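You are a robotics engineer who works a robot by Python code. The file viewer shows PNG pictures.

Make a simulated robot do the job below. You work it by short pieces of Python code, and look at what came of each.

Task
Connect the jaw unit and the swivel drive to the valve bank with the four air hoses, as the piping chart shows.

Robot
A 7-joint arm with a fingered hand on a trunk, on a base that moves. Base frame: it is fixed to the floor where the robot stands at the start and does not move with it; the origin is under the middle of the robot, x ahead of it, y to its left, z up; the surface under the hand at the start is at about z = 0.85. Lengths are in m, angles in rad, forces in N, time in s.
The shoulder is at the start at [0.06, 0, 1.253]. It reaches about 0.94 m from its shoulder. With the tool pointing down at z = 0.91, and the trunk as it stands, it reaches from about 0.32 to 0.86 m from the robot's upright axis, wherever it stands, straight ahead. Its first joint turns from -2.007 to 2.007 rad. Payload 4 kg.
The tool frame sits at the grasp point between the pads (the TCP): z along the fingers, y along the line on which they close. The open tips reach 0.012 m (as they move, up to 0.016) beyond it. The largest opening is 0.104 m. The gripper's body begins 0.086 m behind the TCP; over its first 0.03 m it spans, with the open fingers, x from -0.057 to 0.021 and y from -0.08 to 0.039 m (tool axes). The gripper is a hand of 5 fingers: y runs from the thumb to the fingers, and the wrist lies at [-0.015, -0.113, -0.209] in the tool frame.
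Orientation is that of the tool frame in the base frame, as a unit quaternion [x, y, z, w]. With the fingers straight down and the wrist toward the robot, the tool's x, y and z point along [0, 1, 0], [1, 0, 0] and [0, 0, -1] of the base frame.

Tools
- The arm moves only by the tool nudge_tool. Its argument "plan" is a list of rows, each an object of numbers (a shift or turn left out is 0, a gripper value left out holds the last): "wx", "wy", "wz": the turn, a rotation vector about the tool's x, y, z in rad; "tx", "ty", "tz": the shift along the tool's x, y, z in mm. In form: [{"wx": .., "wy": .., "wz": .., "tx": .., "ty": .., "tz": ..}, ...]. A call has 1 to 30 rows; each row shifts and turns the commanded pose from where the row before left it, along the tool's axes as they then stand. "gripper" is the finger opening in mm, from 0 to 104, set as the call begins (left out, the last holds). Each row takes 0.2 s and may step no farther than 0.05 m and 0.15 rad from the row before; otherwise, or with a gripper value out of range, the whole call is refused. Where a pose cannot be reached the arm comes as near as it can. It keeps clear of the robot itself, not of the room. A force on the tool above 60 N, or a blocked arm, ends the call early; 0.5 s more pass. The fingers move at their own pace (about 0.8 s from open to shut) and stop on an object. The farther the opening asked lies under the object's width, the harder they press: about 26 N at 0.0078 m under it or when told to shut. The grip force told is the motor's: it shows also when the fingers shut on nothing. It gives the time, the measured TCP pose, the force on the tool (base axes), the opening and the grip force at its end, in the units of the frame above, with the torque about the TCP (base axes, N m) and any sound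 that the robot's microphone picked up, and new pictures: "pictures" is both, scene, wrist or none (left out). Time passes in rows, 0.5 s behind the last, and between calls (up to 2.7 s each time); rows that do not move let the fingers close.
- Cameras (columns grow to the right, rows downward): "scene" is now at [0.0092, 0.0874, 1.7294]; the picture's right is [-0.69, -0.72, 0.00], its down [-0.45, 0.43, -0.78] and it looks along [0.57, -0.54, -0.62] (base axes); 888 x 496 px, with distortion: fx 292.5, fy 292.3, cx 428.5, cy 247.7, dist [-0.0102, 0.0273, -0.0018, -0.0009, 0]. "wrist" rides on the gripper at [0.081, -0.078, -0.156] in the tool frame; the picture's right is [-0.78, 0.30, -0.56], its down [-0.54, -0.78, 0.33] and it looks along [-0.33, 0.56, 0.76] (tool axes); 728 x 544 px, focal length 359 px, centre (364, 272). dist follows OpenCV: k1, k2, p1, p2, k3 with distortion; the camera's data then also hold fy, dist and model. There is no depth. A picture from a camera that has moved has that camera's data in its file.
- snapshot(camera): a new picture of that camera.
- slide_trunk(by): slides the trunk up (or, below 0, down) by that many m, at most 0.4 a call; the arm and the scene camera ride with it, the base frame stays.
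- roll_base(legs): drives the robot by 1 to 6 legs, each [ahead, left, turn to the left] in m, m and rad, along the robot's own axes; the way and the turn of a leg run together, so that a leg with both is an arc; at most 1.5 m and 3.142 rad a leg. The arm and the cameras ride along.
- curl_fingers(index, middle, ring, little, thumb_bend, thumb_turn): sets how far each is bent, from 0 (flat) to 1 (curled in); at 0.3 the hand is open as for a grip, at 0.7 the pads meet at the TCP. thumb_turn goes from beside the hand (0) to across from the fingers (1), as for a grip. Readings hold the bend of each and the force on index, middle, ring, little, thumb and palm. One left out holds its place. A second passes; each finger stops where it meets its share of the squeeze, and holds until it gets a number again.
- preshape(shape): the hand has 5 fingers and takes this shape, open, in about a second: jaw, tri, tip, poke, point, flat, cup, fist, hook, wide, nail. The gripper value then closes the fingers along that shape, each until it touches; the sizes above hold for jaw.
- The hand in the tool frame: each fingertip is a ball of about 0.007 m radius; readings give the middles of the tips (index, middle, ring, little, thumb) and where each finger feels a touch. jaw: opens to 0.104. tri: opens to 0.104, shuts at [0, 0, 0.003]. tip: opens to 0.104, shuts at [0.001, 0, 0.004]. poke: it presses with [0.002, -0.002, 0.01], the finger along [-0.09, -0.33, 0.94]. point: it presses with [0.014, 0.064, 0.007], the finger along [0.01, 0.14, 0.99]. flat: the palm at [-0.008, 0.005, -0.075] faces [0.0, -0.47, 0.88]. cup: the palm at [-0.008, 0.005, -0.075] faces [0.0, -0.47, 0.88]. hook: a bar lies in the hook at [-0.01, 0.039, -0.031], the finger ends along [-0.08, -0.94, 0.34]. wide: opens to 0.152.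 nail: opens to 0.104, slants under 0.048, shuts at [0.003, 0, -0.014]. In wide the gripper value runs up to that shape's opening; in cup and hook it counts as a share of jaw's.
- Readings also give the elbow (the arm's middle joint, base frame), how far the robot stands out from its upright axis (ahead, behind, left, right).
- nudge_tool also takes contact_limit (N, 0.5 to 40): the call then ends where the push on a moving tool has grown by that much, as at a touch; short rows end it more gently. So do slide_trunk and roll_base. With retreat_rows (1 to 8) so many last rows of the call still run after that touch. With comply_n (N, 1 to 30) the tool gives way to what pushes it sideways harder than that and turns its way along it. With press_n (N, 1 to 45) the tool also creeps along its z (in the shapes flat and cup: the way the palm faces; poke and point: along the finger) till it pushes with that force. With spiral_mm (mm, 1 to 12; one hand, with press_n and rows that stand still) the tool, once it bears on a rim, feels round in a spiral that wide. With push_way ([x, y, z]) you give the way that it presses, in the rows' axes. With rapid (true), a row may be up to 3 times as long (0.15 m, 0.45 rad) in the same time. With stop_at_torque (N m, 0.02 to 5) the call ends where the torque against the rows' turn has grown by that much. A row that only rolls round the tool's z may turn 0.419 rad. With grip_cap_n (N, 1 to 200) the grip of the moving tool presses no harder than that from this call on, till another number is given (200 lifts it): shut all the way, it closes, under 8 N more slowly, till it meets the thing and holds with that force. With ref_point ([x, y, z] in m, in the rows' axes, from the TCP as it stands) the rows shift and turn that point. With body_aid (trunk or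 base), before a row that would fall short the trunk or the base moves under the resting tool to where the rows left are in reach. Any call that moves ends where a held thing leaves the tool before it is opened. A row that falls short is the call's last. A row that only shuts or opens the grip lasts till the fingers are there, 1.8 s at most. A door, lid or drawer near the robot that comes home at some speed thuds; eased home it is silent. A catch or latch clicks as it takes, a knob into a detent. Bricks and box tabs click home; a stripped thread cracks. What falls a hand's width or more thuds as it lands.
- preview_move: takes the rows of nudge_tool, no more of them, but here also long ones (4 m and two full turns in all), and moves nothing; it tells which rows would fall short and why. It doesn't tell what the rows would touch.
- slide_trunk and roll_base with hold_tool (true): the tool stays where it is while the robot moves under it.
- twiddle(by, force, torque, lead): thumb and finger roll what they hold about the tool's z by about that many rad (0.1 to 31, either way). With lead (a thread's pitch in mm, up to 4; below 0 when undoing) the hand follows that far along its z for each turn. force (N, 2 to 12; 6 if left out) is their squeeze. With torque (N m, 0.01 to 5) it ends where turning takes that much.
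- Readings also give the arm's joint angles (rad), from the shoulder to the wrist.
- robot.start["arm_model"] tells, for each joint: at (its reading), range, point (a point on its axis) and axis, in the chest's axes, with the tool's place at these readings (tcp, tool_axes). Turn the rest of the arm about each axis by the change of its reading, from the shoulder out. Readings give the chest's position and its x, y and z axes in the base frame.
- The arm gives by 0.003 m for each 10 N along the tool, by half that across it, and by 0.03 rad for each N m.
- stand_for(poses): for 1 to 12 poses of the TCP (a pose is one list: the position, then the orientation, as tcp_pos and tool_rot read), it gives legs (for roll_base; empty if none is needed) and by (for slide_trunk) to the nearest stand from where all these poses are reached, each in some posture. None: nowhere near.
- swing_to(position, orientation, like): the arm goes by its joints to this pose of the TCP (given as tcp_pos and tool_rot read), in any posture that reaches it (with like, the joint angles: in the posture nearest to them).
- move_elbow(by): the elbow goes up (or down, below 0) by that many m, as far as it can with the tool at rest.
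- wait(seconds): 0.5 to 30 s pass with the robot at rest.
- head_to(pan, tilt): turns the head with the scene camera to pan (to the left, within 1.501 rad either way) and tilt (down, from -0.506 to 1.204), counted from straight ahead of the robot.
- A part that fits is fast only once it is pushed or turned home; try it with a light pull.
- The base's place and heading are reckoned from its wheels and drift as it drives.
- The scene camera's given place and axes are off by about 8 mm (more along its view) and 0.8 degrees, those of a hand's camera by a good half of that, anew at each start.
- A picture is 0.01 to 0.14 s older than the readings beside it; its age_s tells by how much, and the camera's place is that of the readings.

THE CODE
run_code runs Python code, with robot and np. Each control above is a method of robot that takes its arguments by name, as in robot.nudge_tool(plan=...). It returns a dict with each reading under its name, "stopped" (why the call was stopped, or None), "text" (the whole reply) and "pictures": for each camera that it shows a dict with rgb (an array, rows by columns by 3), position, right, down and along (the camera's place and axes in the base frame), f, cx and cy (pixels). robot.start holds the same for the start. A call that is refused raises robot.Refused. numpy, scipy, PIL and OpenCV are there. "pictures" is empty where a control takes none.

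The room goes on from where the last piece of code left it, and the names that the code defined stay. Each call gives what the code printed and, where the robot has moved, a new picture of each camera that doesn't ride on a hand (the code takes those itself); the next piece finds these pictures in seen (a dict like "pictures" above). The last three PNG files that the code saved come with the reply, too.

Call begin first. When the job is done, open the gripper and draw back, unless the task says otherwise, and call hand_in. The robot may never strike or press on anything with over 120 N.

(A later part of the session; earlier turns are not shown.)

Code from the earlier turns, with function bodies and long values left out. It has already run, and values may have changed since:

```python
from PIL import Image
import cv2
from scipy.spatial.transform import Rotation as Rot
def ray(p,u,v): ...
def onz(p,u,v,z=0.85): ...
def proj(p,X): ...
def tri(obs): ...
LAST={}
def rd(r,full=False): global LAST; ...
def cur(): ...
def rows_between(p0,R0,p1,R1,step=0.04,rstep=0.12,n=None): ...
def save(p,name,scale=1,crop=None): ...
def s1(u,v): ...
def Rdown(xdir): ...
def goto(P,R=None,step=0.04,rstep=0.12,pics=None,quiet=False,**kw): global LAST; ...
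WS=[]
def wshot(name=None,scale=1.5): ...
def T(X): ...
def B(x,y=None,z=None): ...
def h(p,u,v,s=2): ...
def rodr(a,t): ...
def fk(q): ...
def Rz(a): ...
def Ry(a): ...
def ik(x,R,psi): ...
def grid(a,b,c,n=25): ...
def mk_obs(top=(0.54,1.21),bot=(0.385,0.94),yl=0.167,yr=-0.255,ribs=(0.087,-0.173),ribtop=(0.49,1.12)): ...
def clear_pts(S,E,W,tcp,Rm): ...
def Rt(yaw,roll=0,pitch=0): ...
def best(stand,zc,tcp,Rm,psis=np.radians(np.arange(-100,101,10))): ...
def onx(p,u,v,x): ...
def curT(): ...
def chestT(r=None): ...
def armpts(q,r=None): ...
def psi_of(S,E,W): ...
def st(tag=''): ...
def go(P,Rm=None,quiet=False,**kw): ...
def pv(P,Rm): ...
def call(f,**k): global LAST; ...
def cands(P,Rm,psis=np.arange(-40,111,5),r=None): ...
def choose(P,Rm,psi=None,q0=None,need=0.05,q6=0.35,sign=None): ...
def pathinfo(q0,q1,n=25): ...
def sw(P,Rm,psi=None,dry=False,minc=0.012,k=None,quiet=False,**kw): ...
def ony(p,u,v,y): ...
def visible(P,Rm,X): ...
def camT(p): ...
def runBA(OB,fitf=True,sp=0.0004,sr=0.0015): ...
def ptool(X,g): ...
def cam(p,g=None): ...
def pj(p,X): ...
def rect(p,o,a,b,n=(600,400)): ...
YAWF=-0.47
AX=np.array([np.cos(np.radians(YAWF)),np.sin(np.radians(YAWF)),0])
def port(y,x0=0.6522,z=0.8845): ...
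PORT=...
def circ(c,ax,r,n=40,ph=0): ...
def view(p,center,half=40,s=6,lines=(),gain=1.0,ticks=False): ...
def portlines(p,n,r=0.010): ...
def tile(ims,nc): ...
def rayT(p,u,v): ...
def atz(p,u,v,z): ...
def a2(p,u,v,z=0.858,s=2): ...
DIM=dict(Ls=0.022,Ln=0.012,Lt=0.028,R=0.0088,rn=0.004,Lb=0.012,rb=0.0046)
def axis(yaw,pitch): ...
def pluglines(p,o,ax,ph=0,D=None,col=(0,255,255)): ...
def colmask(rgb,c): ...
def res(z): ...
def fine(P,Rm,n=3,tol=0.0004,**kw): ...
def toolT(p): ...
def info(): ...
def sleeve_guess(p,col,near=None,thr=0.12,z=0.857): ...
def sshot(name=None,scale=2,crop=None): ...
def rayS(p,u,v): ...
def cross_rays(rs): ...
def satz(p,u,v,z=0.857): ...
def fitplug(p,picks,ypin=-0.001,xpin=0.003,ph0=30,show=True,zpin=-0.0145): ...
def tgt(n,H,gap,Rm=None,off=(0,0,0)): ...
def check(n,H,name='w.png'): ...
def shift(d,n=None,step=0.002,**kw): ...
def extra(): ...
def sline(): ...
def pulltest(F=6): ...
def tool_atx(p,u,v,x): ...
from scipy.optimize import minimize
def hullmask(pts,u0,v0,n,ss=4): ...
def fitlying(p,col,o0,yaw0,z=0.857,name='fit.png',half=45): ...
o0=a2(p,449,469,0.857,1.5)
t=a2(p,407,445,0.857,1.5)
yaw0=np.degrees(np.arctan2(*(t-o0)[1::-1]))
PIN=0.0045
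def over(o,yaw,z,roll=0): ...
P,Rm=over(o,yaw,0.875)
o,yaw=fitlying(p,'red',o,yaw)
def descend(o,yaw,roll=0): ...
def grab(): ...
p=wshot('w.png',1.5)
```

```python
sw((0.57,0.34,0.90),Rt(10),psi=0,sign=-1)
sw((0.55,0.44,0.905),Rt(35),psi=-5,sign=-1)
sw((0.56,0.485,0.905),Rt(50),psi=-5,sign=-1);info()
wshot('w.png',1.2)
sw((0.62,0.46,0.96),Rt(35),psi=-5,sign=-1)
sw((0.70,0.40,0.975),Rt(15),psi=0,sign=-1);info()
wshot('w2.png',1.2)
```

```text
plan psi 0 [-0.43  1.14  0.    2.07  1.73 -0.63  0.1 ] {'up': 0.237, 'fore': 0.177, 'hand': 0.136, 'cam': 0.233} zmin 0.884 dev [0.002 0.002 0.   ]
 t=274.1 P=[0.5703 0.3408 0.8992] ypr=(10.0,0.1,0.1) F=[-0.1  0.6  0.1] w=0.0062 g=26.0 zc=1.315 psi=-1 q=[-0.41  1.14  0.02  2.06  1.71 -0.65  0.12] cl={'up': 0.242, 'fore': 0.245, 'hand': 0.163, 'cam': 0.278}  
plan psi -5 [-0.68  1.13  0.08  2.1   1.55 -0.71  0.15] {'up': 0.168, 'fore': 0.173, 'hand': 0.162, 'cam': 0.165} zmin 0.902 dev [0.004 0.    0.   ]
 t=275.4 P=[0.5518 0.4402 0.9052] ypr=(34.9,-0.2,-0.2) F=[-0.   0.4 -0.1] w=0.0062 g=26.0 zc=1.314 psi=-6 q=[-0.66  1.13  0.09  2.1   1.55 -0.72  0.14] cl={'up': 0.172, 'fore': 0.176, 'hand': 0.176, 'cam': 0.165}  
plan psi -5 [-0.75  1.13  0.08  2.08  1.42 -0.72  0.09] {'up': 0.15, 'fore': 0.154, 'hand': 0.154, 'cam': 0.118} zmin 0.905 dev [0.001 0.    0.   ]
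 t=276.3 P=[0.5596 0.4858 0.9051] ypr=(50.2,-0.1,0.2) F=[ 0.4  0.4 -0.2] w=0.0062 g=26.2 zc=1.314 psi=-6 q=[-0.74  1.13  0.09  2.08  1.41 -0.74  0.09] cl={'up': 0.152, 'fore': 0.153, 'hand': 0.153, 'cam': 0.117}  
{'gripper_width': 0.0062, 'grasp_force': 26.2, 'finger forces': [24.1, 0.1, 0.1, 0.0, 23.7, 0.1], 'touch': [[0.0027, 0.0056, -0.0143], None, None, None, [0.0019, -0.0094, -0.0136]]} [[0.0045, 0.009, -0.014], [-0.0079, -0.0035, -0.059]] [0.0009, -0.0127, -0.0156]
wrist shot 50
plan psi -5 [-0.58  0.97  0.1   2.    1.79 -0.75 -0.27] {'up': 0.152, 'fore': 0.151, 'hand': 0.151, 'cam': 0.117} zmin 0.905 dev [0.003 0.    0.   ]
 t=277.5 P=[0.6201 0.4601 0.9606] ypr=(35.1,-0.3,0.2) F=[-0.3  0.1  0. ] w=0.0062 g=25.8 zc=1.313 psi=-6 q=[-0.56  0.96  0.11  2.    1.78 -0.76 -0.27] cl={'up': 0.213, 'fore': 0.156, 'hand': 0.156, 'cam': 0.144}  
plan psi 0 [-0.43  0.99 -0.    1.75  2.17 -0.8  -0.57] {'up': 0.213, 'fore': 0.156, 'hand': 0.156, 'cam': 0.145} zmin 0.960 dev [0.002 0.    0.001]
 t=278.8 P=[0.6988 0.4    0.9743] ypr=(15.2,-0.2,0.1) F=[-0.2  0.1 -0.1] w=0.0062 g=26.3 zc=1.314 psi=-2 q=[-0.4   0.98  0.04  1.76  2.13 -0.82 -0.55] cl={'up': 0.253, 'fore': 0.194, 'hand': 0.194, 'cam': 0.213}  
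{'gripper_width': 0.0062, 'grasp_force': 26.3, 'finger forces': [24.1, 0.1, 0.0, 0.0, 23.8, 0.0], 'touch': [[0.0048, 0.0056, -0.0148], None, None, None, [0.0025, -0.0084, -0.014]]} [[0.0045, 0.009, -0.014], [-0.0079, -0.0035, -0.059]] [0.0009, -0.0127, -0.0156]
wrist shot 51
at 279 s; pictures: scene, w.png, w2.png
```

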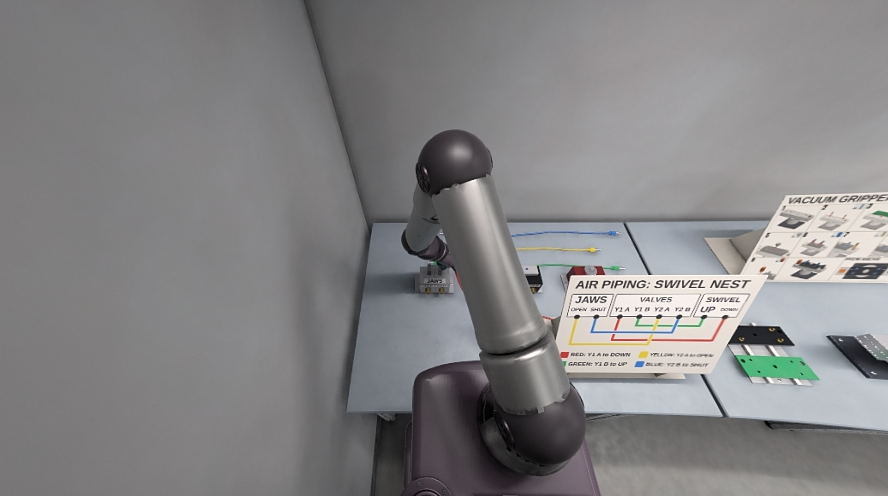

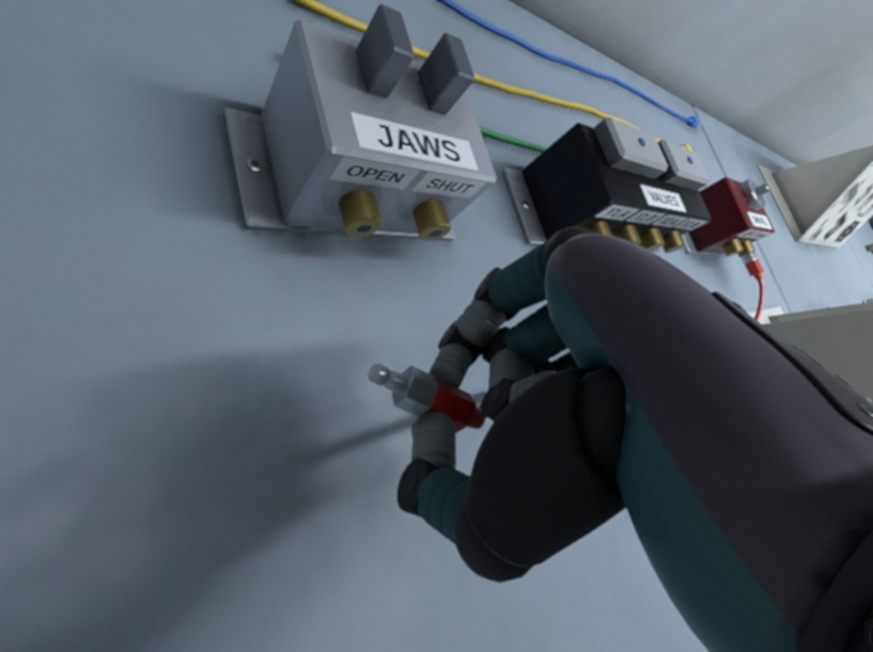

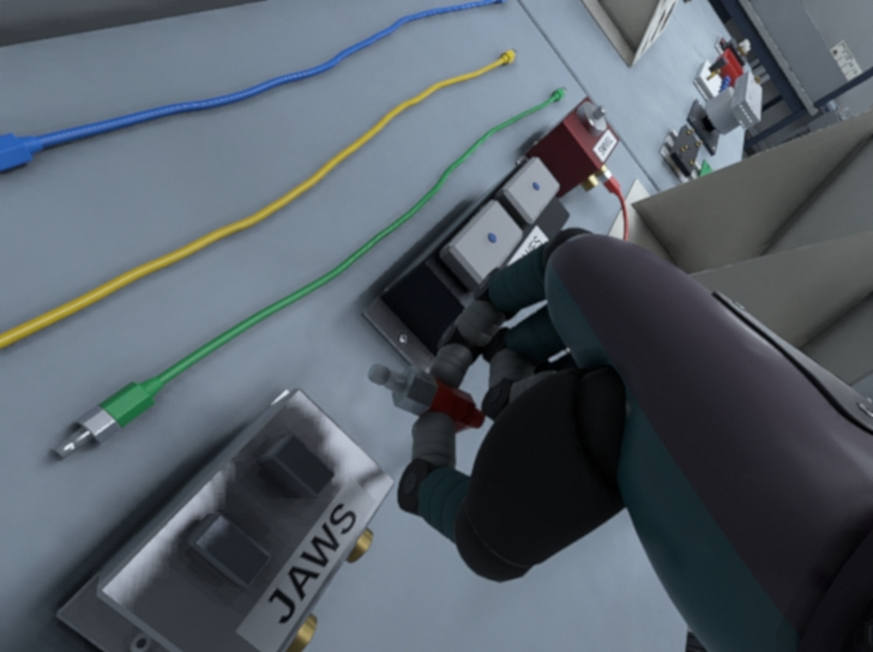

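```python
sw((0.73,0.32,0.975),Rt(0),psi=0,sign=-1)
sw((0.71,0.24,0.97),Rt(0),psi=0,sign=-1)
sw((0.64,0.23,0.945),Rt(0),psi=0,sign=-1);wshot('w2.png',1.2)
sw((0.60,0.255,0.89),Rt(0),psi=0,sign=-1);info()
p=wshot('w.png',1.2);Image.fromarray(view(p,(355,330),55,9,[],1.5,True)).save('hand.png')
```

```text
plan psi 0 [-0.24  1.03 -0.    1.64  2.27 -0.87 -0.63] {'up': 0.253, 'fore': 0.194, 'hand': 0.194, 'cam': 0.159} zmin 0.975 dev [0.002 0.001 0.   ]
 t=279.9 P=[0.7305 0.3192 0.9755] ypr=(0.3,-0.0,-0.2) F=[-0.1 -0.2 -0.4] w=0.0062 g=25.7 zc=1.313 psi=-2 q=[-0.21  1.02  0.03  1.64  2.24 -0.88 -0.62] cl={'up': 0.269, 'fore': 0.241, 'hand': 0.222, 'cam': 0.159}  
plan psi 0 [-0.06  1.   -0.    1.75  2.09 -0.76 -0.59] {'up': 0.259, 'fore': 0.186, 'hand': 0.166, 'cam': 0.16} zmin 0.970 dev [0.002 0.001 0.   ]
 t=281.4 P=[0.7113 0.2402 0.9702] ypr=(-0.2,-0.1,0.5) F=[ 0.9  0.4 -0.6] w=0.0062 g=26.1 zc=1.314 psi=1 q=[-0.09  1.   -0.02  1.74  2.11 -0.76 -0.6 ] cl={'up': 0.261, 'fore': 0.188, 'hand': 0.167, 'cam': 0.177}  
plan psi 0 [-0.05  1.01 -0.    1.95  1.84 -0.67 -0.29] {'up': 0.257, 'fore': 0.15, 'hand': 0.12, 'cam': 0.179} zmin 0.945 dev [0.001 0.002 0.001]
 t=282.5 P=[0.6397 0.231  0.9453] ypr=(-0.2,-0.1,-0.1) F=[ 0.1  0.7 -0.7] w=0.0062 g=26.0 zc=1.312 psi=-1 q=[-0.03  1.01  0.02  1.95  1.84 -0.69 -0.29] cl={'up': 0.254, 'fore': 0.149, 'hand': 0.121, 'cam': 0.215}  
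wrist shot 52
plan psi 0 [-0.13  1.17 -0.    1.98  1.7  -0.64  0.  ] {'up': 0.242, 'fore': 0.149, 'hand': 0.12, 'cam': 0.215} zmin 0.890 dev [0.002 0.001 0.001]
 t=283.6 P=[0.5994 0.2555 0.8897] ypr=(-0.2,-0.1,-0.1) F=[ 0.5 -0.4  0.7] w=0.0062 g=26.0 zc=1.312 psi=0 q=[-0.14  1.17 -0.    1.97  1.71 -0.64 -0.  ] cl={'up': 0.242, 'fore': 0.168, 'hand': 0.129, 'cam': 0.226}  
{'gripper_width': 0.0062, 'grasp_force': 26.0, 'finger forces': [23.9, 0.0, 0.1, 0.0, 23.6, 0.0], 'touch': [[0.0036, 0.0052, -0.0147], None, None, None, [0.0015, -0.0098, -0.0136]]} [[0.0045, 0.009, -0.014], [-0.0079, -0.0035, -0.059]] [0.0017, -0.0133, -0.0151]
wrist shot 53
at 284 s; pictures: scene, w2.png, w.png, hand.png
```

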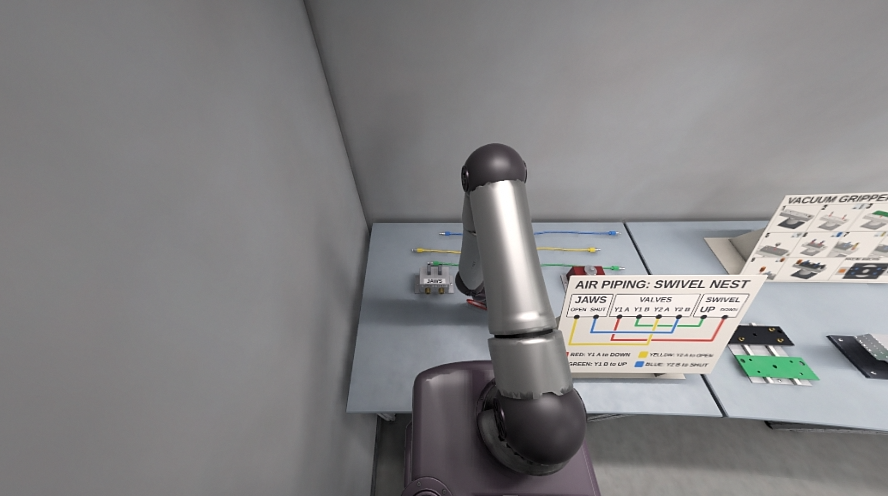

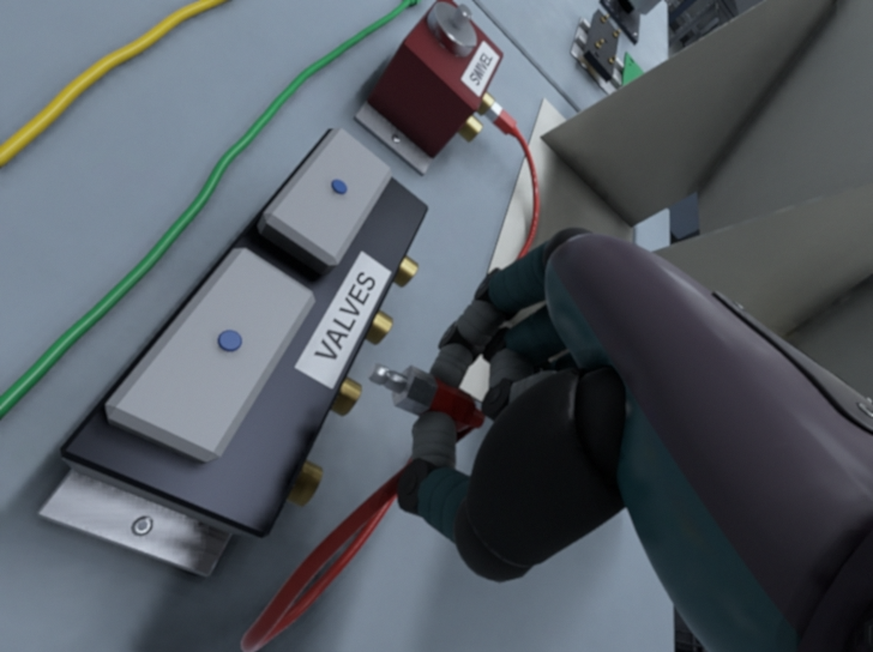

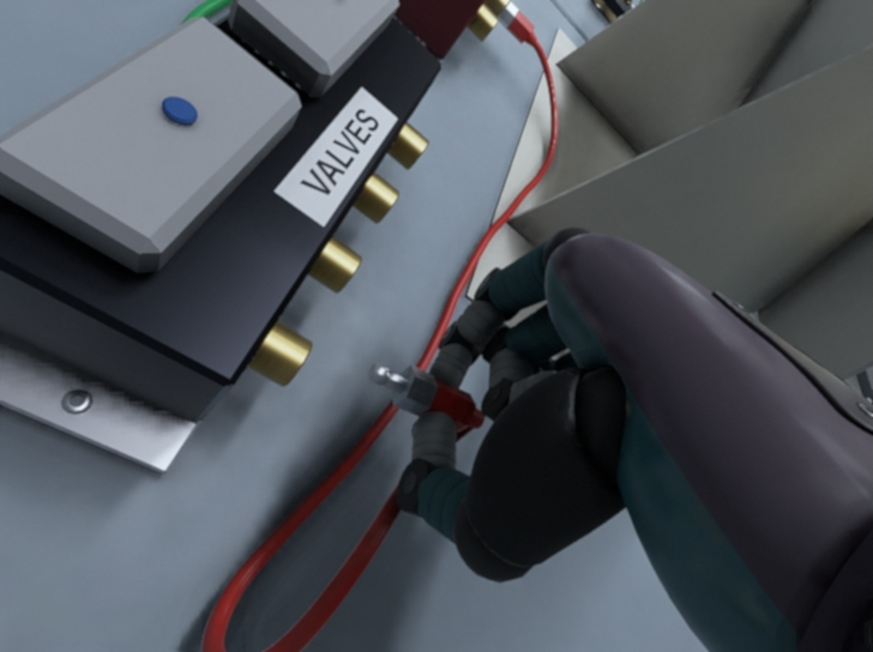

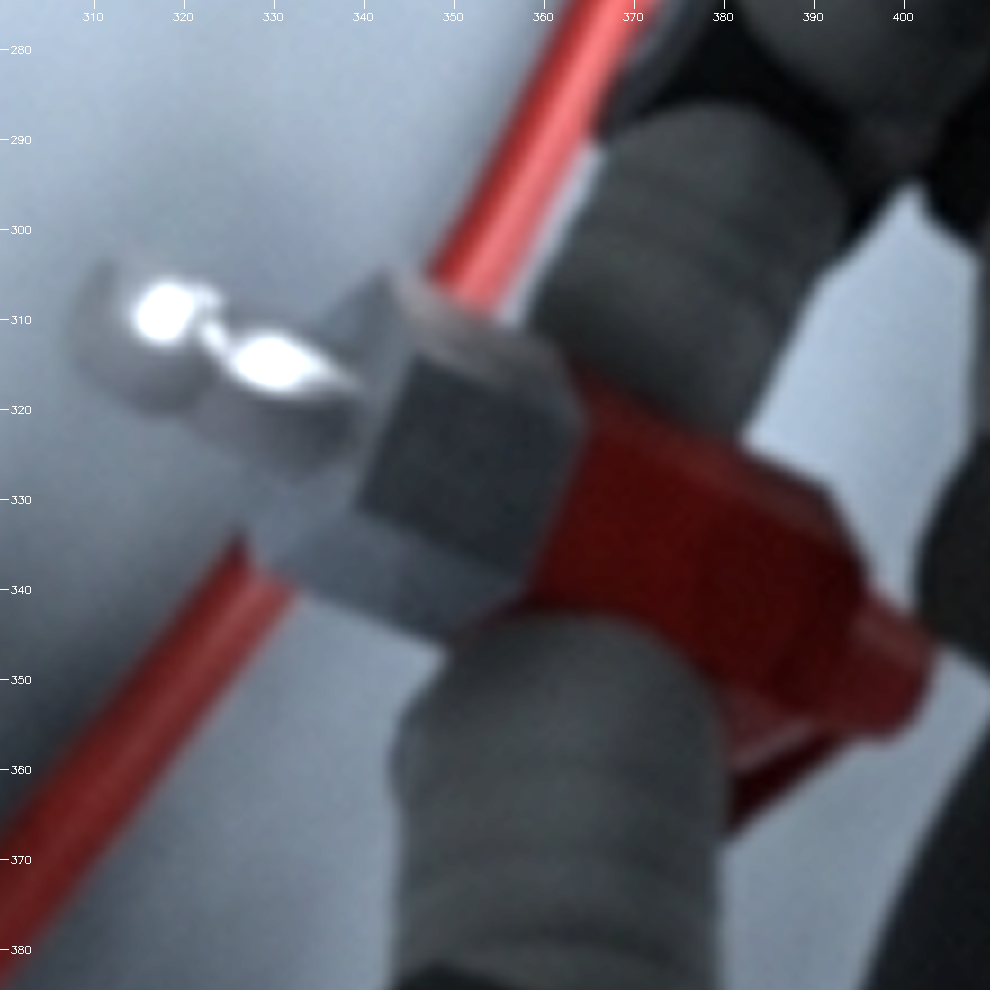

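```python
DIM['Lb']=0.0205
H=fitplug(WS[-1],dict(ball=(316.3,311.5),n0=(343,304),n1=(346.5,314),n2=(339,331),n3=(328.5,338),j1=(365,321.5),j2=(358,339.5),r0=(391.5,328.5),r1=(396,338)),ypin=-0.0017)
```

```text
o [ 0.0082 -0.0022 -0.0115] yaw(+y) -5.5 pitch(+z) 1.0 roll 18 ball [ 0.0286 -0.0041 -0.0112] res [-0.9 -0.5  0.4  0.3 -0.4 -1.2 -0.4 -0.3  0.3  0.2  0.9  1.6  0.8  0.8
 -0.2  0.   0.2 -0.2  0.2  1.4 -1.8  0.1] sd [0.0004 0.0003 0.0007 0.7086 1.2132 1.7056]
at 284 s; pictures: fit.png
```

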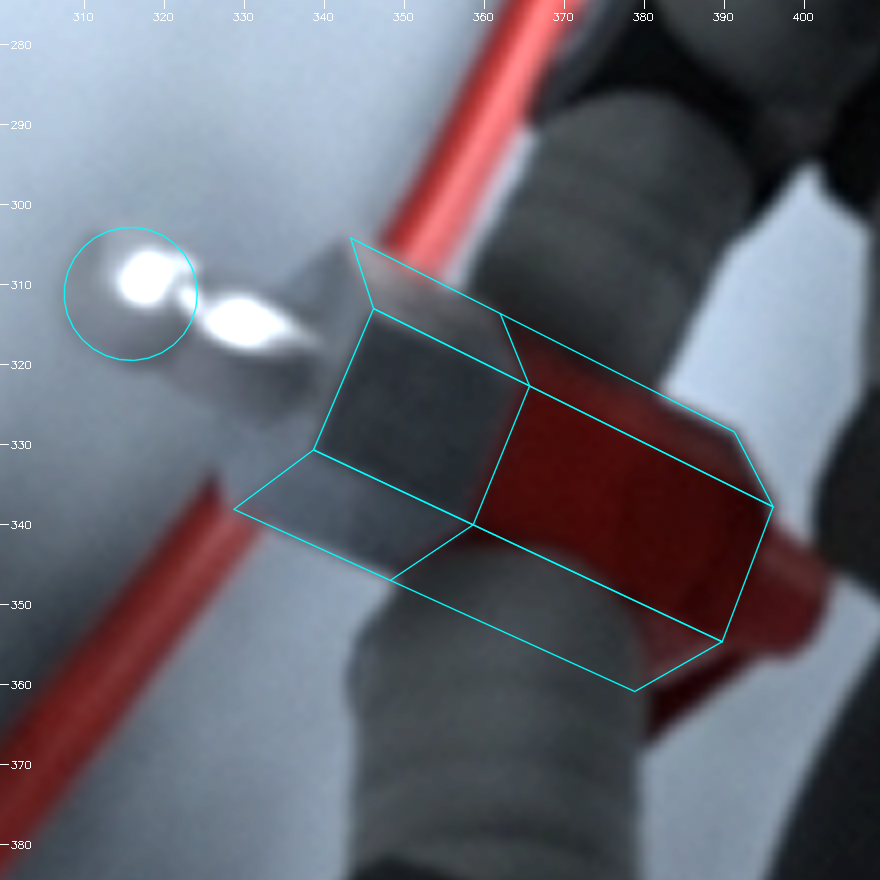

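```python
def Rins(H,roll=0):
    a=H['a'];x=np.array([1,0,0.]);w=np.cross(a,x);s=np.linalg.norm(w)
    return Rt(YAWF,roll)@Rot.from_rotvec(w/s*np.arcsin(s)).as_matrix()
def lineup(n,H,roll=0,gap=0.004,name='w.png'):
    P,Rm=tgt(n,H,gap,Rins(H,roll));print('target',P)
    go(P,Rm,step=0.005,rstep=0.04,contact_limit=5)
    if LAST['stopped']:return
    for i in range(3):
        p=wshot();tp,R=toolT(p);e=0.5*(tp+curT()[0])+R@H['ball']-(P+Rm@H['ball']);print('err',(e*1000).round(1))
        if np.linalg.norm(e[1:])<0.0007:break
        shift(-e*[0.5,0.8,0.8])
    return check(n,H,name)
p=lineup('Y1A',H)
```

```text
target [0.6161 0.263  0.8728]
 t=285.1 P=[0.6164 0.2618 0.8748] ypr=(-5.7,1.2,0.1) F=[-0.2 -0.8 -1. ] w=0.0062 g=26.2 zc=1.312 psi=-2 q=[-0.12  1.22  0.04  1.87  1.82 -0.69 -0.03] cl={'up': 0.232, 'fore': 0.176, 'hand': 0.15, 'cam': 0.244}  
wrist shot 54
err [ 0.8 -0.7  1.7]
wrist shot 55
err [ 0.2  0.2 -0.9]
wrist shot 56
err [-0.8 -0.  -0.1]
wrist shot 57
ball - port (mm) [-8.1 -0.7 -0.3]
at 287 s; pictures: scene, w.png
```

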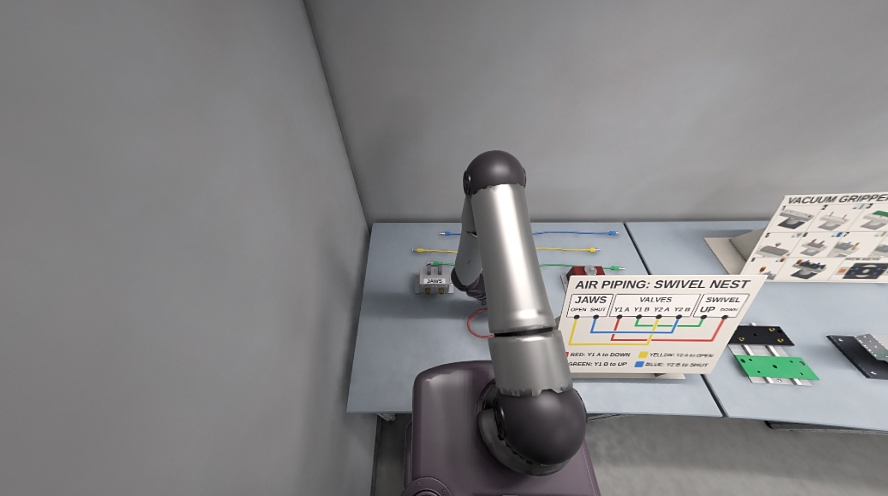

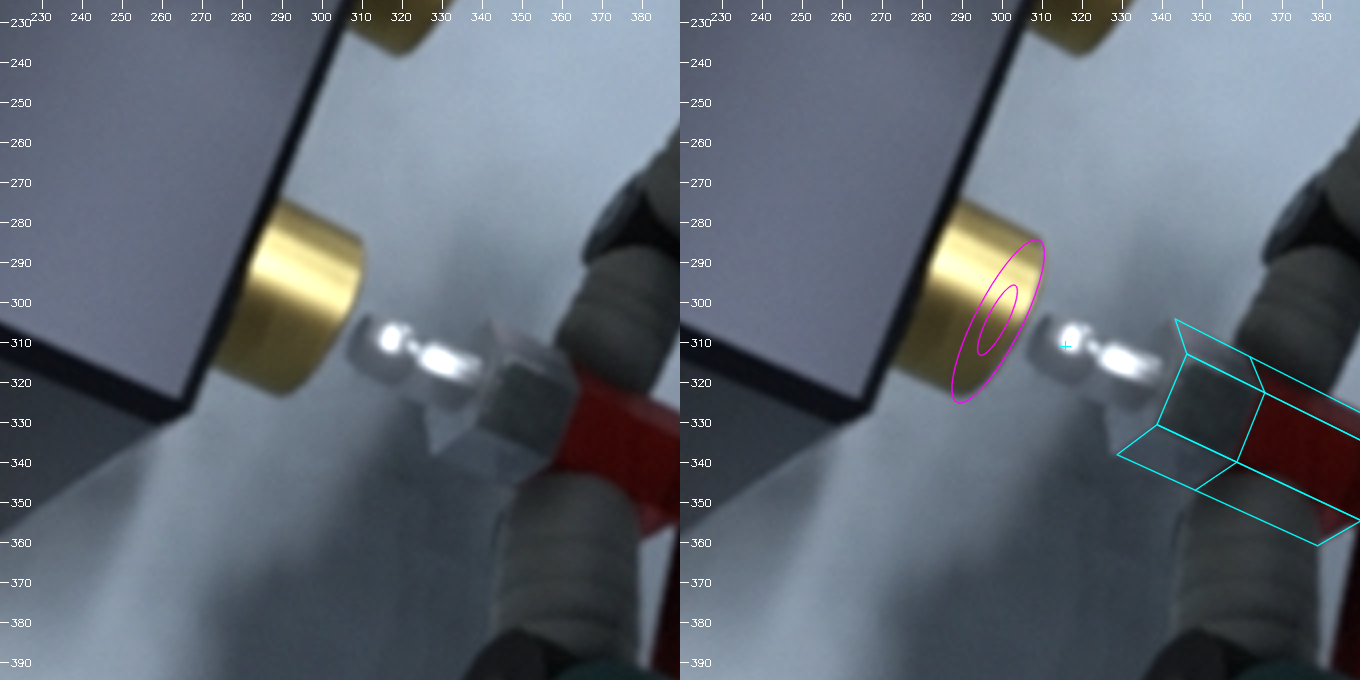

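```python
def depth(n,H):
    p,R=curT();return (p+R@H['ball']-PORT[n])@AX
def push(n,H,Fmax=30):
    tx0=LAST['fingertips'][4][0]
    for i in range(45):
        F=T(LAST['ft_force']);lat=np.array([0,F[1],F[2]+0.4]);lat=np.where(np.abs(lat)>1.8,np.clip(lat*0.00015,-0.0005,0.0005),0)
        shift(AX*(0.002 if F[0]>-12 else 0.0012)+lat,n=1)
        F=T(LAST['ft_force']);d=depth(n,H);print('d=%.1f'%(d*1000),end=' ');sline()
        if 'heard' in LAST and 'snap' in str(LAST['heard']): return True
        if LAST['stopped'] or F[0]<-Fmax or LAST['fingertips'][4][0]<tx0-0.0075 or LAST['gripper_width']<0.003: return False
        if F[0]<-6 and d<-0.0005: print('on the rim');return False
    return False
ok=push('Y1A',H);print(ok)
if ok: p=pulltest()
else: p=wshot()
Image.fromarray(view(p,(350,330),55,9,[],1.8,True)).save('w.png')
```

```text
d=-6.1 P=[0.618  0.2618 0.871 ] F=[-0.3  0.2 -0.1] w=0.0062 g=25.8 ff=(23.8, 23.9) tips=(0.0045, 0.0015)  
d=-4.2 P=[0.62   0.2624 0.8737] F=[0.5 0.9 0. ] w=0.0062 g=26.4 ff=(23.8, 23.8) tips=(0.0045, 0.0015)  
d=-0.7 P=[0.6234 0.263  0.8728] F=[-2.  -0.2 -1.4] w=0.0062 g=26.1 ff=(23.9, 23.1) tips=(0.0045, 0.0015)  
d=-1.0 P=[0.6232 0.2623 0.8728] F=[-3.4 -0.3 -1.3] w=0.0062 g=25.6 ff=(23.6, 23.2) tips=(0.0045, 0.0008)  
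d=-0.9 P=[0.6232 0.2622 0.8723] F=[-4.6 -0.7  0.3] w=0.0062 g=26.4 ff=(23.7, 22.7) tips=(0.0045, 0.0008)  
d=2.1 P=[0.6262 0.2633 0.8722] F=[-5.  -1.4 -0.7] w=0.0061 g=26.1 ff=(24.0, 22.7) tips=(0.0045, 0.0008)  
d=4.1 P=[0.6283 0.2622 0.8719] F=[-8.4 -2.4  0.3] w=0.0061 g=26.2 ff=(23.9, 22.1) tips=(0.0045, 0.0008)  
d=4.3 P=[0.6284 0.2628 0.8727] F=[-8.7 -1.9 -0.2] w=0.0061 g=25.5 ff=(23.5, 21.8) tips=(0.0045, -0.0001)  
d=5.3 P=[0.6294 0.2613 0.8726] F=[-11.6  -0.6  -0.7] w=0.0059 g=26.3 ff=(22.9, 22.1) tips=(0.0045, -0.0001)  
d=5.7 P=[0.6298 0.2613 0.8725] F=[-14.7  -0.3  -0.6] w=0.0059 g=26.3 ff=(22.6, 21.8) tips=(0.0045, -0.0001)  
d=6.6 P=[0.6307 0.2626 0.8725] F=[-15.8  -1.4  -0.3] w=0.0059 g=26.1 ff=(23.2, 22.3) tips=(0.0045, -0.0001)  
d=7.1 P=[0.6313 0.2625 0.8723] F=[-17.6  -0.9  -1.3] w=0.0059 g=25.9 ff=(23.6, 22.7) tips=(0.0045, -0.0001)  
d=6.2 P=[0.6304 0.2621 0.8721] F=[-17.6  -0.7  -0.2] w=0.0059 g=26.2 ff=(23.5, 22.9) tips=(0.0045, -0.0006)  
d=7.9 P=[0.632  0.2622 0.8726] F=[-20.    0.3  -1.8] w=0.0057 g=25.7 ff=(23.5, 22.4) tips=(0.0045, -0.0006)  
d=8.3 P=[0.6324 0.2621 0.8723] F=[-20.   -0.1  -1. ] w=0.0057 g=25.8 ff=(22.9, 22.7) tips=(0.0045, -0.0006)  
d=11.2 P=[0.6354 0.2625 0.8726] F=[-15.6  -0.9  -1.4] w=0.0057 g=25.9 ff=(23.1, 22.8) tips=(0.0045, -0.0022) {'heard': 'snap'} 
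True
P=[0.6355 0.2624 0.8725] F=[-13.8   0.6  -0.5] w=0.0057 g=26.3 ff=(22.9, 23.7) tips=(0.0045, -0.0008)  
P=[0.6348 0.2633 0.8719] F=[-7.6 -0.8  0.5] w=0.0057 g=25.8 ff=(24.0, 23.4) tips=(0.0045, -0.0008)  
P=[0.6347 0.2634 0.8719] F=[-6.3  0.2 -0.6] w=0.0057 g=26.4 ff=(24.1, 23.7) tips=(0.0045, -0.0008)  
P=[0.636  0.262  0.8724] F=[-1.5 -0.3 -3. ] w=0.0053 g=25.7 ff=(24.9, 23.3) tips=(0.0045, 0.0003)  
P=[0.6359 0.2619 0.8724] F=[-0.6  0.5 -1.4] w=0.0053 g=25.8 ff=(25.1, 24.9) tips=(0.0045, 0.0003)  
P=[0.6355 0.2618 0.8724] F=[ 2.8  0.3 -1.3] w=0.0052 g=26.2 ff=(25.6, 25.2) tips=(0.0045, 0.0003)  
P=[0.6319 0.2629 0.8726] F=[ 6.8  1.2 -2.2] w=0.0052 g=26.1 ff=(26.1, 25.8) tips=(0.0045, 0.0011)  
wrist shot 58
P=[0.634  0.2636 0.8726] F=[-0.4 -1.5 -3.8] w=0.0052 g=26.0 ff=(26.4, 24.0) tips=(0.0039, -0.0001)
at 300 s; pictures: scene, w.png
```

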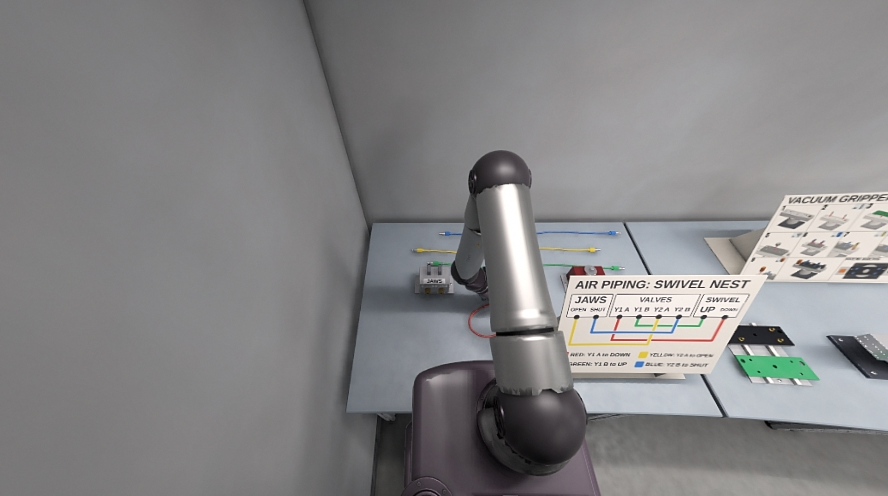

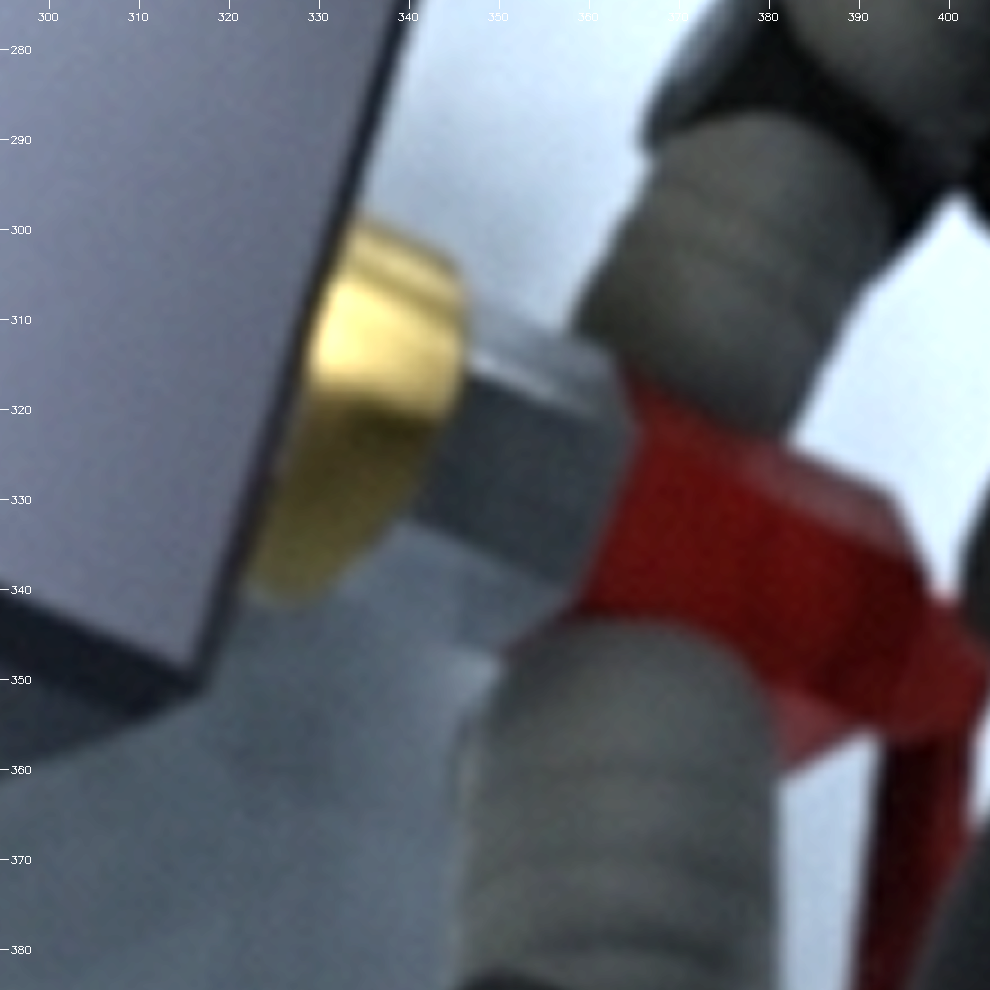

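```python
def release(w=24,up=0.05):
    call('nudge_tool',plan=[{}]*4,gripper=w);sline()
    _,R=curT()
    shift(-R[:,2]*0.02,step=0.004,contact_limit=5);sline()
    shift((0,0,up),step=0.012);st()
release(26,0.08);wshot('w.png',1.2)
for P,yaw in (((0.769,0.445,0.847),180),((0.82,0.505,0.847),180),((0.75,0.42,1.0),135)):
    for k in cands(P,Rt(yaw),[-20,0,20]):
        if abs(k['q'][6])<1.7: print(P,k['psi'],k['q'].round(2),{a:round(v,3) for a,v in k['cl'].items()})
```

```text
P=[0.6349 0.2636 0.8729] F=[ 0.1 -0.8  0.2] w=0.0264 g=0.0 ff=(0.0, 0.0) tips=(0.0019, 0.0018)  
P=[0.6335 0.2626 0.8928] F=[ 0.3 -0.4 -0.2] w=0.0264 g=0.0 ff=(0.0, 0.0) tips=(0.0019, 0.0018)  
 t=305.2 P=[0.634  0.2618 0.9746] ypr=(-5.8,1.2,0.1) F=[ 0.  -0.9  0.2] w=0.0264 g=0.0 zc=1.313 psi=-6 q=[-0.03  0.93  0.13  1.97  1.95 -0.81 -0.26] cl={'up': 0.265, 'fore': 0.18, 'hand': 0.122, 'cam': 0.219}  
wrist shot 59
(0.769, 0.445, 0.847) -20 [ 0.18  1.46  0.31  1.19 -2.59 -0.66  0.96] {'up': 0.138, 'fore': 0.133, 'hand': 0.169, 'cam': 0.269}
(0.769, 0.445, 0.847) 0 [-0.01  1.43 -0.    1.19 -2.14 -0.8   0.75] {'up': 0.181, 'fore': 0.171, 'hand': 0.169, 'cam': 0.269}
(0.769, 0.445, 0.847) 20 [-0.21  1.46 -0.31  1.19 -1.79 -0.98  0.66] {'up': 0.215, 'fore': 0.171, 'hand': 0.169, 'cam': 0.269}
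(0.82, 0.505, 0.847) -20 [ 0.04  1.56  0.32  0.91 -2.65 -0.75  1.16] {'up': 0.149, 'fore': 0.12, 'hand': 0.118, 'cam': 0.231}
(0.82, 0.505, 0.847) 0 [-0.12  1.53 -0.    0.91 -2.22 -0.85  1.  ] {'up': 0.187, 'fore': 0.12, 'hand': 0.118, 'cam': 0.231}
(0.82, 0.505, 0.847) 20 [-0.27  1.56 -0.32  0.91 -1.86 -0.99  0.91] {'up': 0.216, 'fore': 0.12, 'hand': 0.118, 'cam': 0.231}
(0.75, 0.42, 1.0) -20 [ 0.33  0.96  0.42  1.83 -1.53 -0.17  0.62] {'up': 0.24, 'fore': 0.151, 'hand': 0.169, 'cam': 0.249}
(0.75, 0.42, 1.0) 0 [-0.01  0.9  -0.    1.83 -1.41 -0.45  0.71] {'up': 0.268, 'fore': 0.165, 'hand': 0.169, 'cam': 0.249}
(0.75, 0.42, 1.0) 20 [-0.34  0.96 -0.42  1.83 -1.29 -0.71  0.83] {'up': 0.271, 'fore': 0.169, 'hand': 0.169, 'cam': 0.249}
at 305 s; pictures: scene, w.png
```

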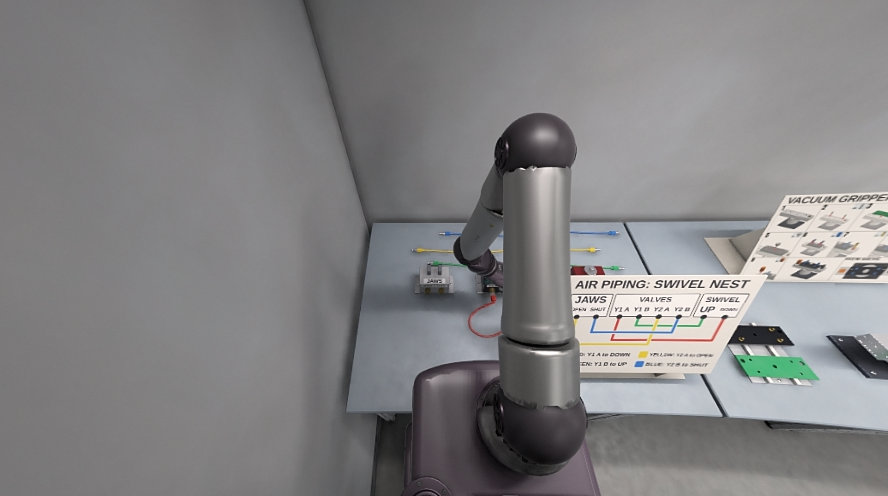

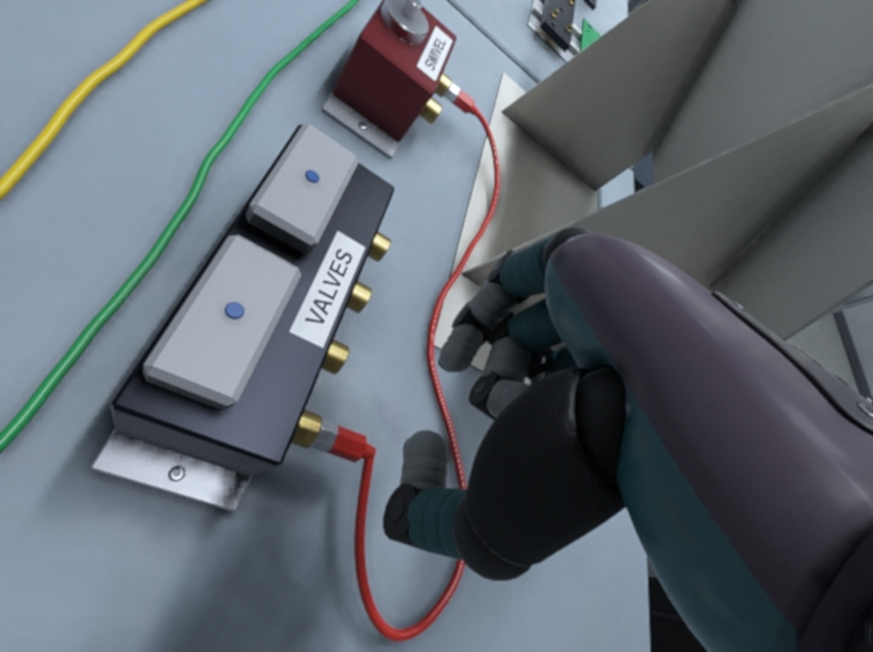

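```python
call('nudge_tool',plan=[{}]*3,gripper=2)
sw((0.70,0.36,1.02),Rt(55),psi=0,sign=-1)
sw((0.75,0.42,1.01),Rt(110),psi=10,sign=-1)
sw((0.80,0.47,1.00),Rt(150),psi=10,sign=-1)
sw((0.815,0.50,0.93),Rt(180),psi=15,sign=-1);info()
p=wshot('w.png',1.5)
```

```text
plan psi 0 [-0.25  0.77  0.    2.08  1.25 -0.5  -0.47] {'up': 0.265, 'fore': 0.18, 'hand': 0.123, 'cam': 0.22} zmin 0.974 dev [0.016 0.008 0.001]
 t=310.1 P=[0.6993 0.3606 1.0203] ypr=(54.9,-0.1,-0.0) F=[ 0.2 -0.3 -0.1] w=0.0 g=26.1 zc=1.313 psi=0 q=[-0.26  0.76 -0.    2.08  1.27 -0.5  -0.48] cl={'up': 0.293, 'fore': 0.217, 'hand': 0.196, 'cam': 0.243}  
plan psi 10 [-0.29  0.86 -0.23  1.94 -0.74 -0.39  0.64] {'up': 0.289, 'fore': 0.186, 'hand': 0.186, 'cam': 0.23} zmin 1.010 dev [0.041 0.015 0.016]
 t=313.1 P=[0.7508 0.42   1.0096] ypr=(109.9,-0.1,-0.2) F=[ 0.1  0.2 -0.4] w=0.0 g=26.4 zc=1.313 psi=10 q=[-0.3   0.85 -0.22  1.94 -0.73 -0.38  0.63] cl={'up': 0.29, 'fore': 0.188, 'hand': 0.188, 'cam': 0.245}  
plan psi 10 [-0.22  1.02 -0.2   1.54 -1.73 -0.67  1.03] {'up': 0.271, 'fore': 0.188, 'hand': 0.132, 'cam': 0.243} zmin 1.000 dev [0.017 0.014 0.006]
 t=315.0 P=[0.8006 0.4685 0.9996] ypr=(149.9,0.1,-0.0) F=[ 0.2 -0.6  0.1] w=0.0 g=25.4 zc=1.312 psi=11 q=[-0.24  1.02 -0.23  1.54 -1.71 -0.69  1.03] cl={'up': 0.271, 'fore': 0.199, 'hand': 0.131, 'cam': 0.273}  
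plan psi 15 [-0.25  1.32 -0.26  1.12 -1.97 -0.99  0.93] {'up': 0.239, 'fore': 0.125, 'hand': 0.119, 'cam': 0.236} zmin 0.930 dev [0.007 0.003 0.002]
 t=316.5 P=[0.8144 0.5001 0.9297] ypr=(-180.0,0.2,0.1) F=[ 0.1 -0.3 -1. ] w=0.0 g=25.9 zc=1.312 psi=15 q=[-0.25  1.32 -0.25  1.12 -1.98 -0.99  0.94] cl={'up': 0.238, 'fore': 0.125, 'hand': 0.123, 'cam': 0.236}  
{'gripper_width': 0.0, 'grasp_force': 25.9, 'finger forces': [0.1, 0.1, 0.1, 0.0, 0.0, 0.1]} [[0.003, 0.0031, -0.0151], [-0.008, -0.003, -0.0589]] [0.002, -0.0057, -0.0147]
wrist shot 60
at 316 s; pictures: scene, w.png
```

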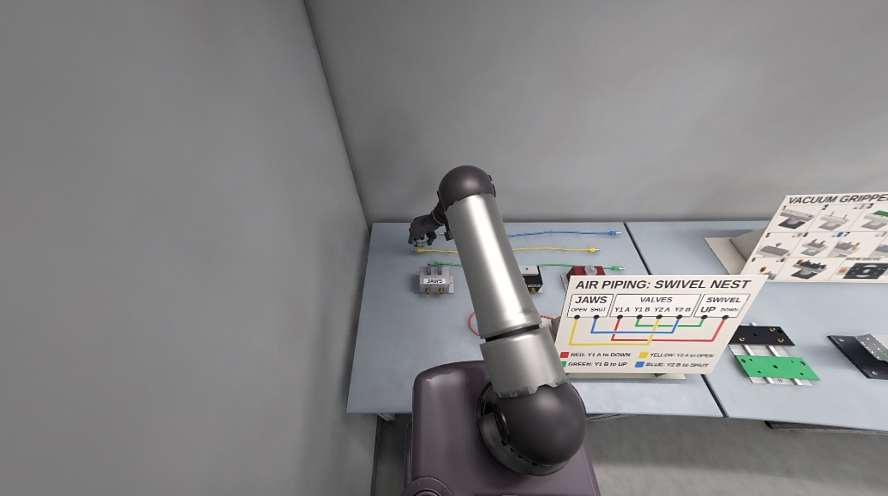

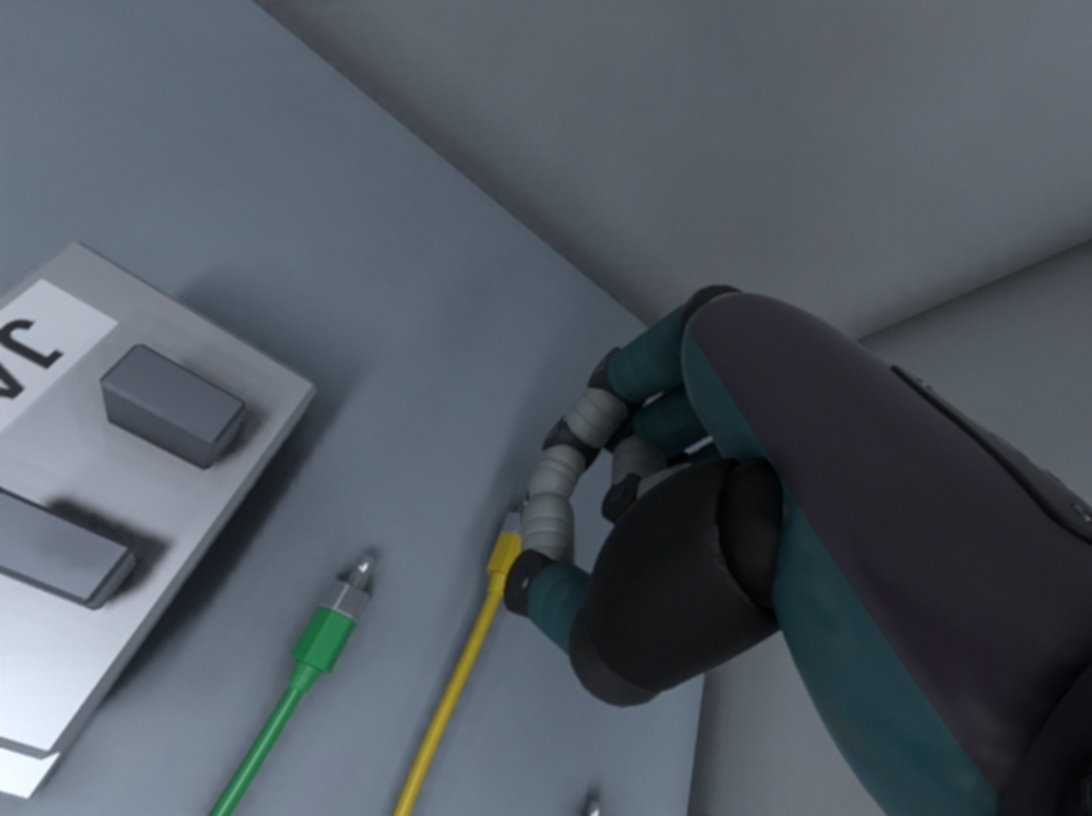

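```python
print('jaw back corners',a2(p,316,388,0.915,1.5),a2(p,55,752,0.915,1.5))
og,yg=fitlying(p,'green',a2(p,336,618,0.857,1.5),90)
print('yellow',a2(p,507,550,0.857,1.5))
go((0.825,0.498,0.87),Rt(180),step=0.012)
go((0.825,0.498,0.8465),Rt(180),step=0.004,contact_limit=3)
go((0.878,0.498,0.8465),Rt(180),step=0.004,contact_limit=4)
go((0.865,0.498,0.90),Rt(180),step=0.01)
go((0.80,0.45,0.93),Rt(180),step=0.02);p=wshot('w.png',1.5)
```

```text
jaw back corners [0.7373 0.5031 0.915 ] [0.7366 0.4064 0.915 ]
plug green [0.7867 0.4567 0.857 ] yaw 88.0
yellow [0.8424 0.5099 0.857 ]
 t=318.1 P=[0.8242 0.4987 0.8696] ypr=(179.9,-0.1,-0.1) F=[-0.1 -0.1  0.5] w=0.0 g=25.9 zc=1.312 psi=15 q=[-0.23  1.49 -0.25  0.96 -1.96 -0.97  0.93] cl={'up': 0.214, 'fore': 0.116, 'hand': 0.114, 'cam': 0.227}  
 t=319.9 P=[0.8266 0.4962 0.846 ] ypr=(179.9,-0.2,-0.1) F=[-0.3  0.8 -0.5] w=0.0 g=26.1 zc=1.312 psi=16 q=[-0.22  1.55 -0.25  0.9  -1.95 -0.97  0.93] cl={'up': 0.205, 'fore': 0.115, 'hand': 0.112, 'cam': 0.225}  
 t=323.2 P=[0.878  0.4989 0.8469] ypr=(-179.8,0.2,-0.0) F=[0.6 0.9 0. ] w=0.0 g=17.2 zc=1.312 psi=20 q=[-0.18  1.73 -0.33  0.48 -2.   -1.1   1.17] cl={'up': 0.178, 'fore': 0.061, 'hand': 0.059, 'cam': 0.172}  
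 t=325.0 P=[0.8651 0.498  0.8997] ypr=(-179.8,0.1,-0.0) F=[-0.2  1.   0. ] w=0.0 g=26.0 zc=1.322 psi=18 q=[-0.21  1.54 -0.3   0.74 -2.   -1.08  1.08] cl={'up': 0.21, 'fore': 0.075, 'hand': 0.073, 'cam': 0.185}  
 t=326.4 P=[0.8017 0.4491 0.9294] ypr=(179.7,-0.2,0.1) F=[0.7 0.2 1. ] w=0.0 g=25.9 zc=1.322 psi=16 q=[-0.18  1.31 -0.27  1.2  -1.94 -1.01  0.81] cl={'up': 0.236, 'fore': 0.141, 'hand': 0.137, 'cam': 0.25}  
wrist shot 61
at 326 s; pictures: scene, fit.png, w.png
```

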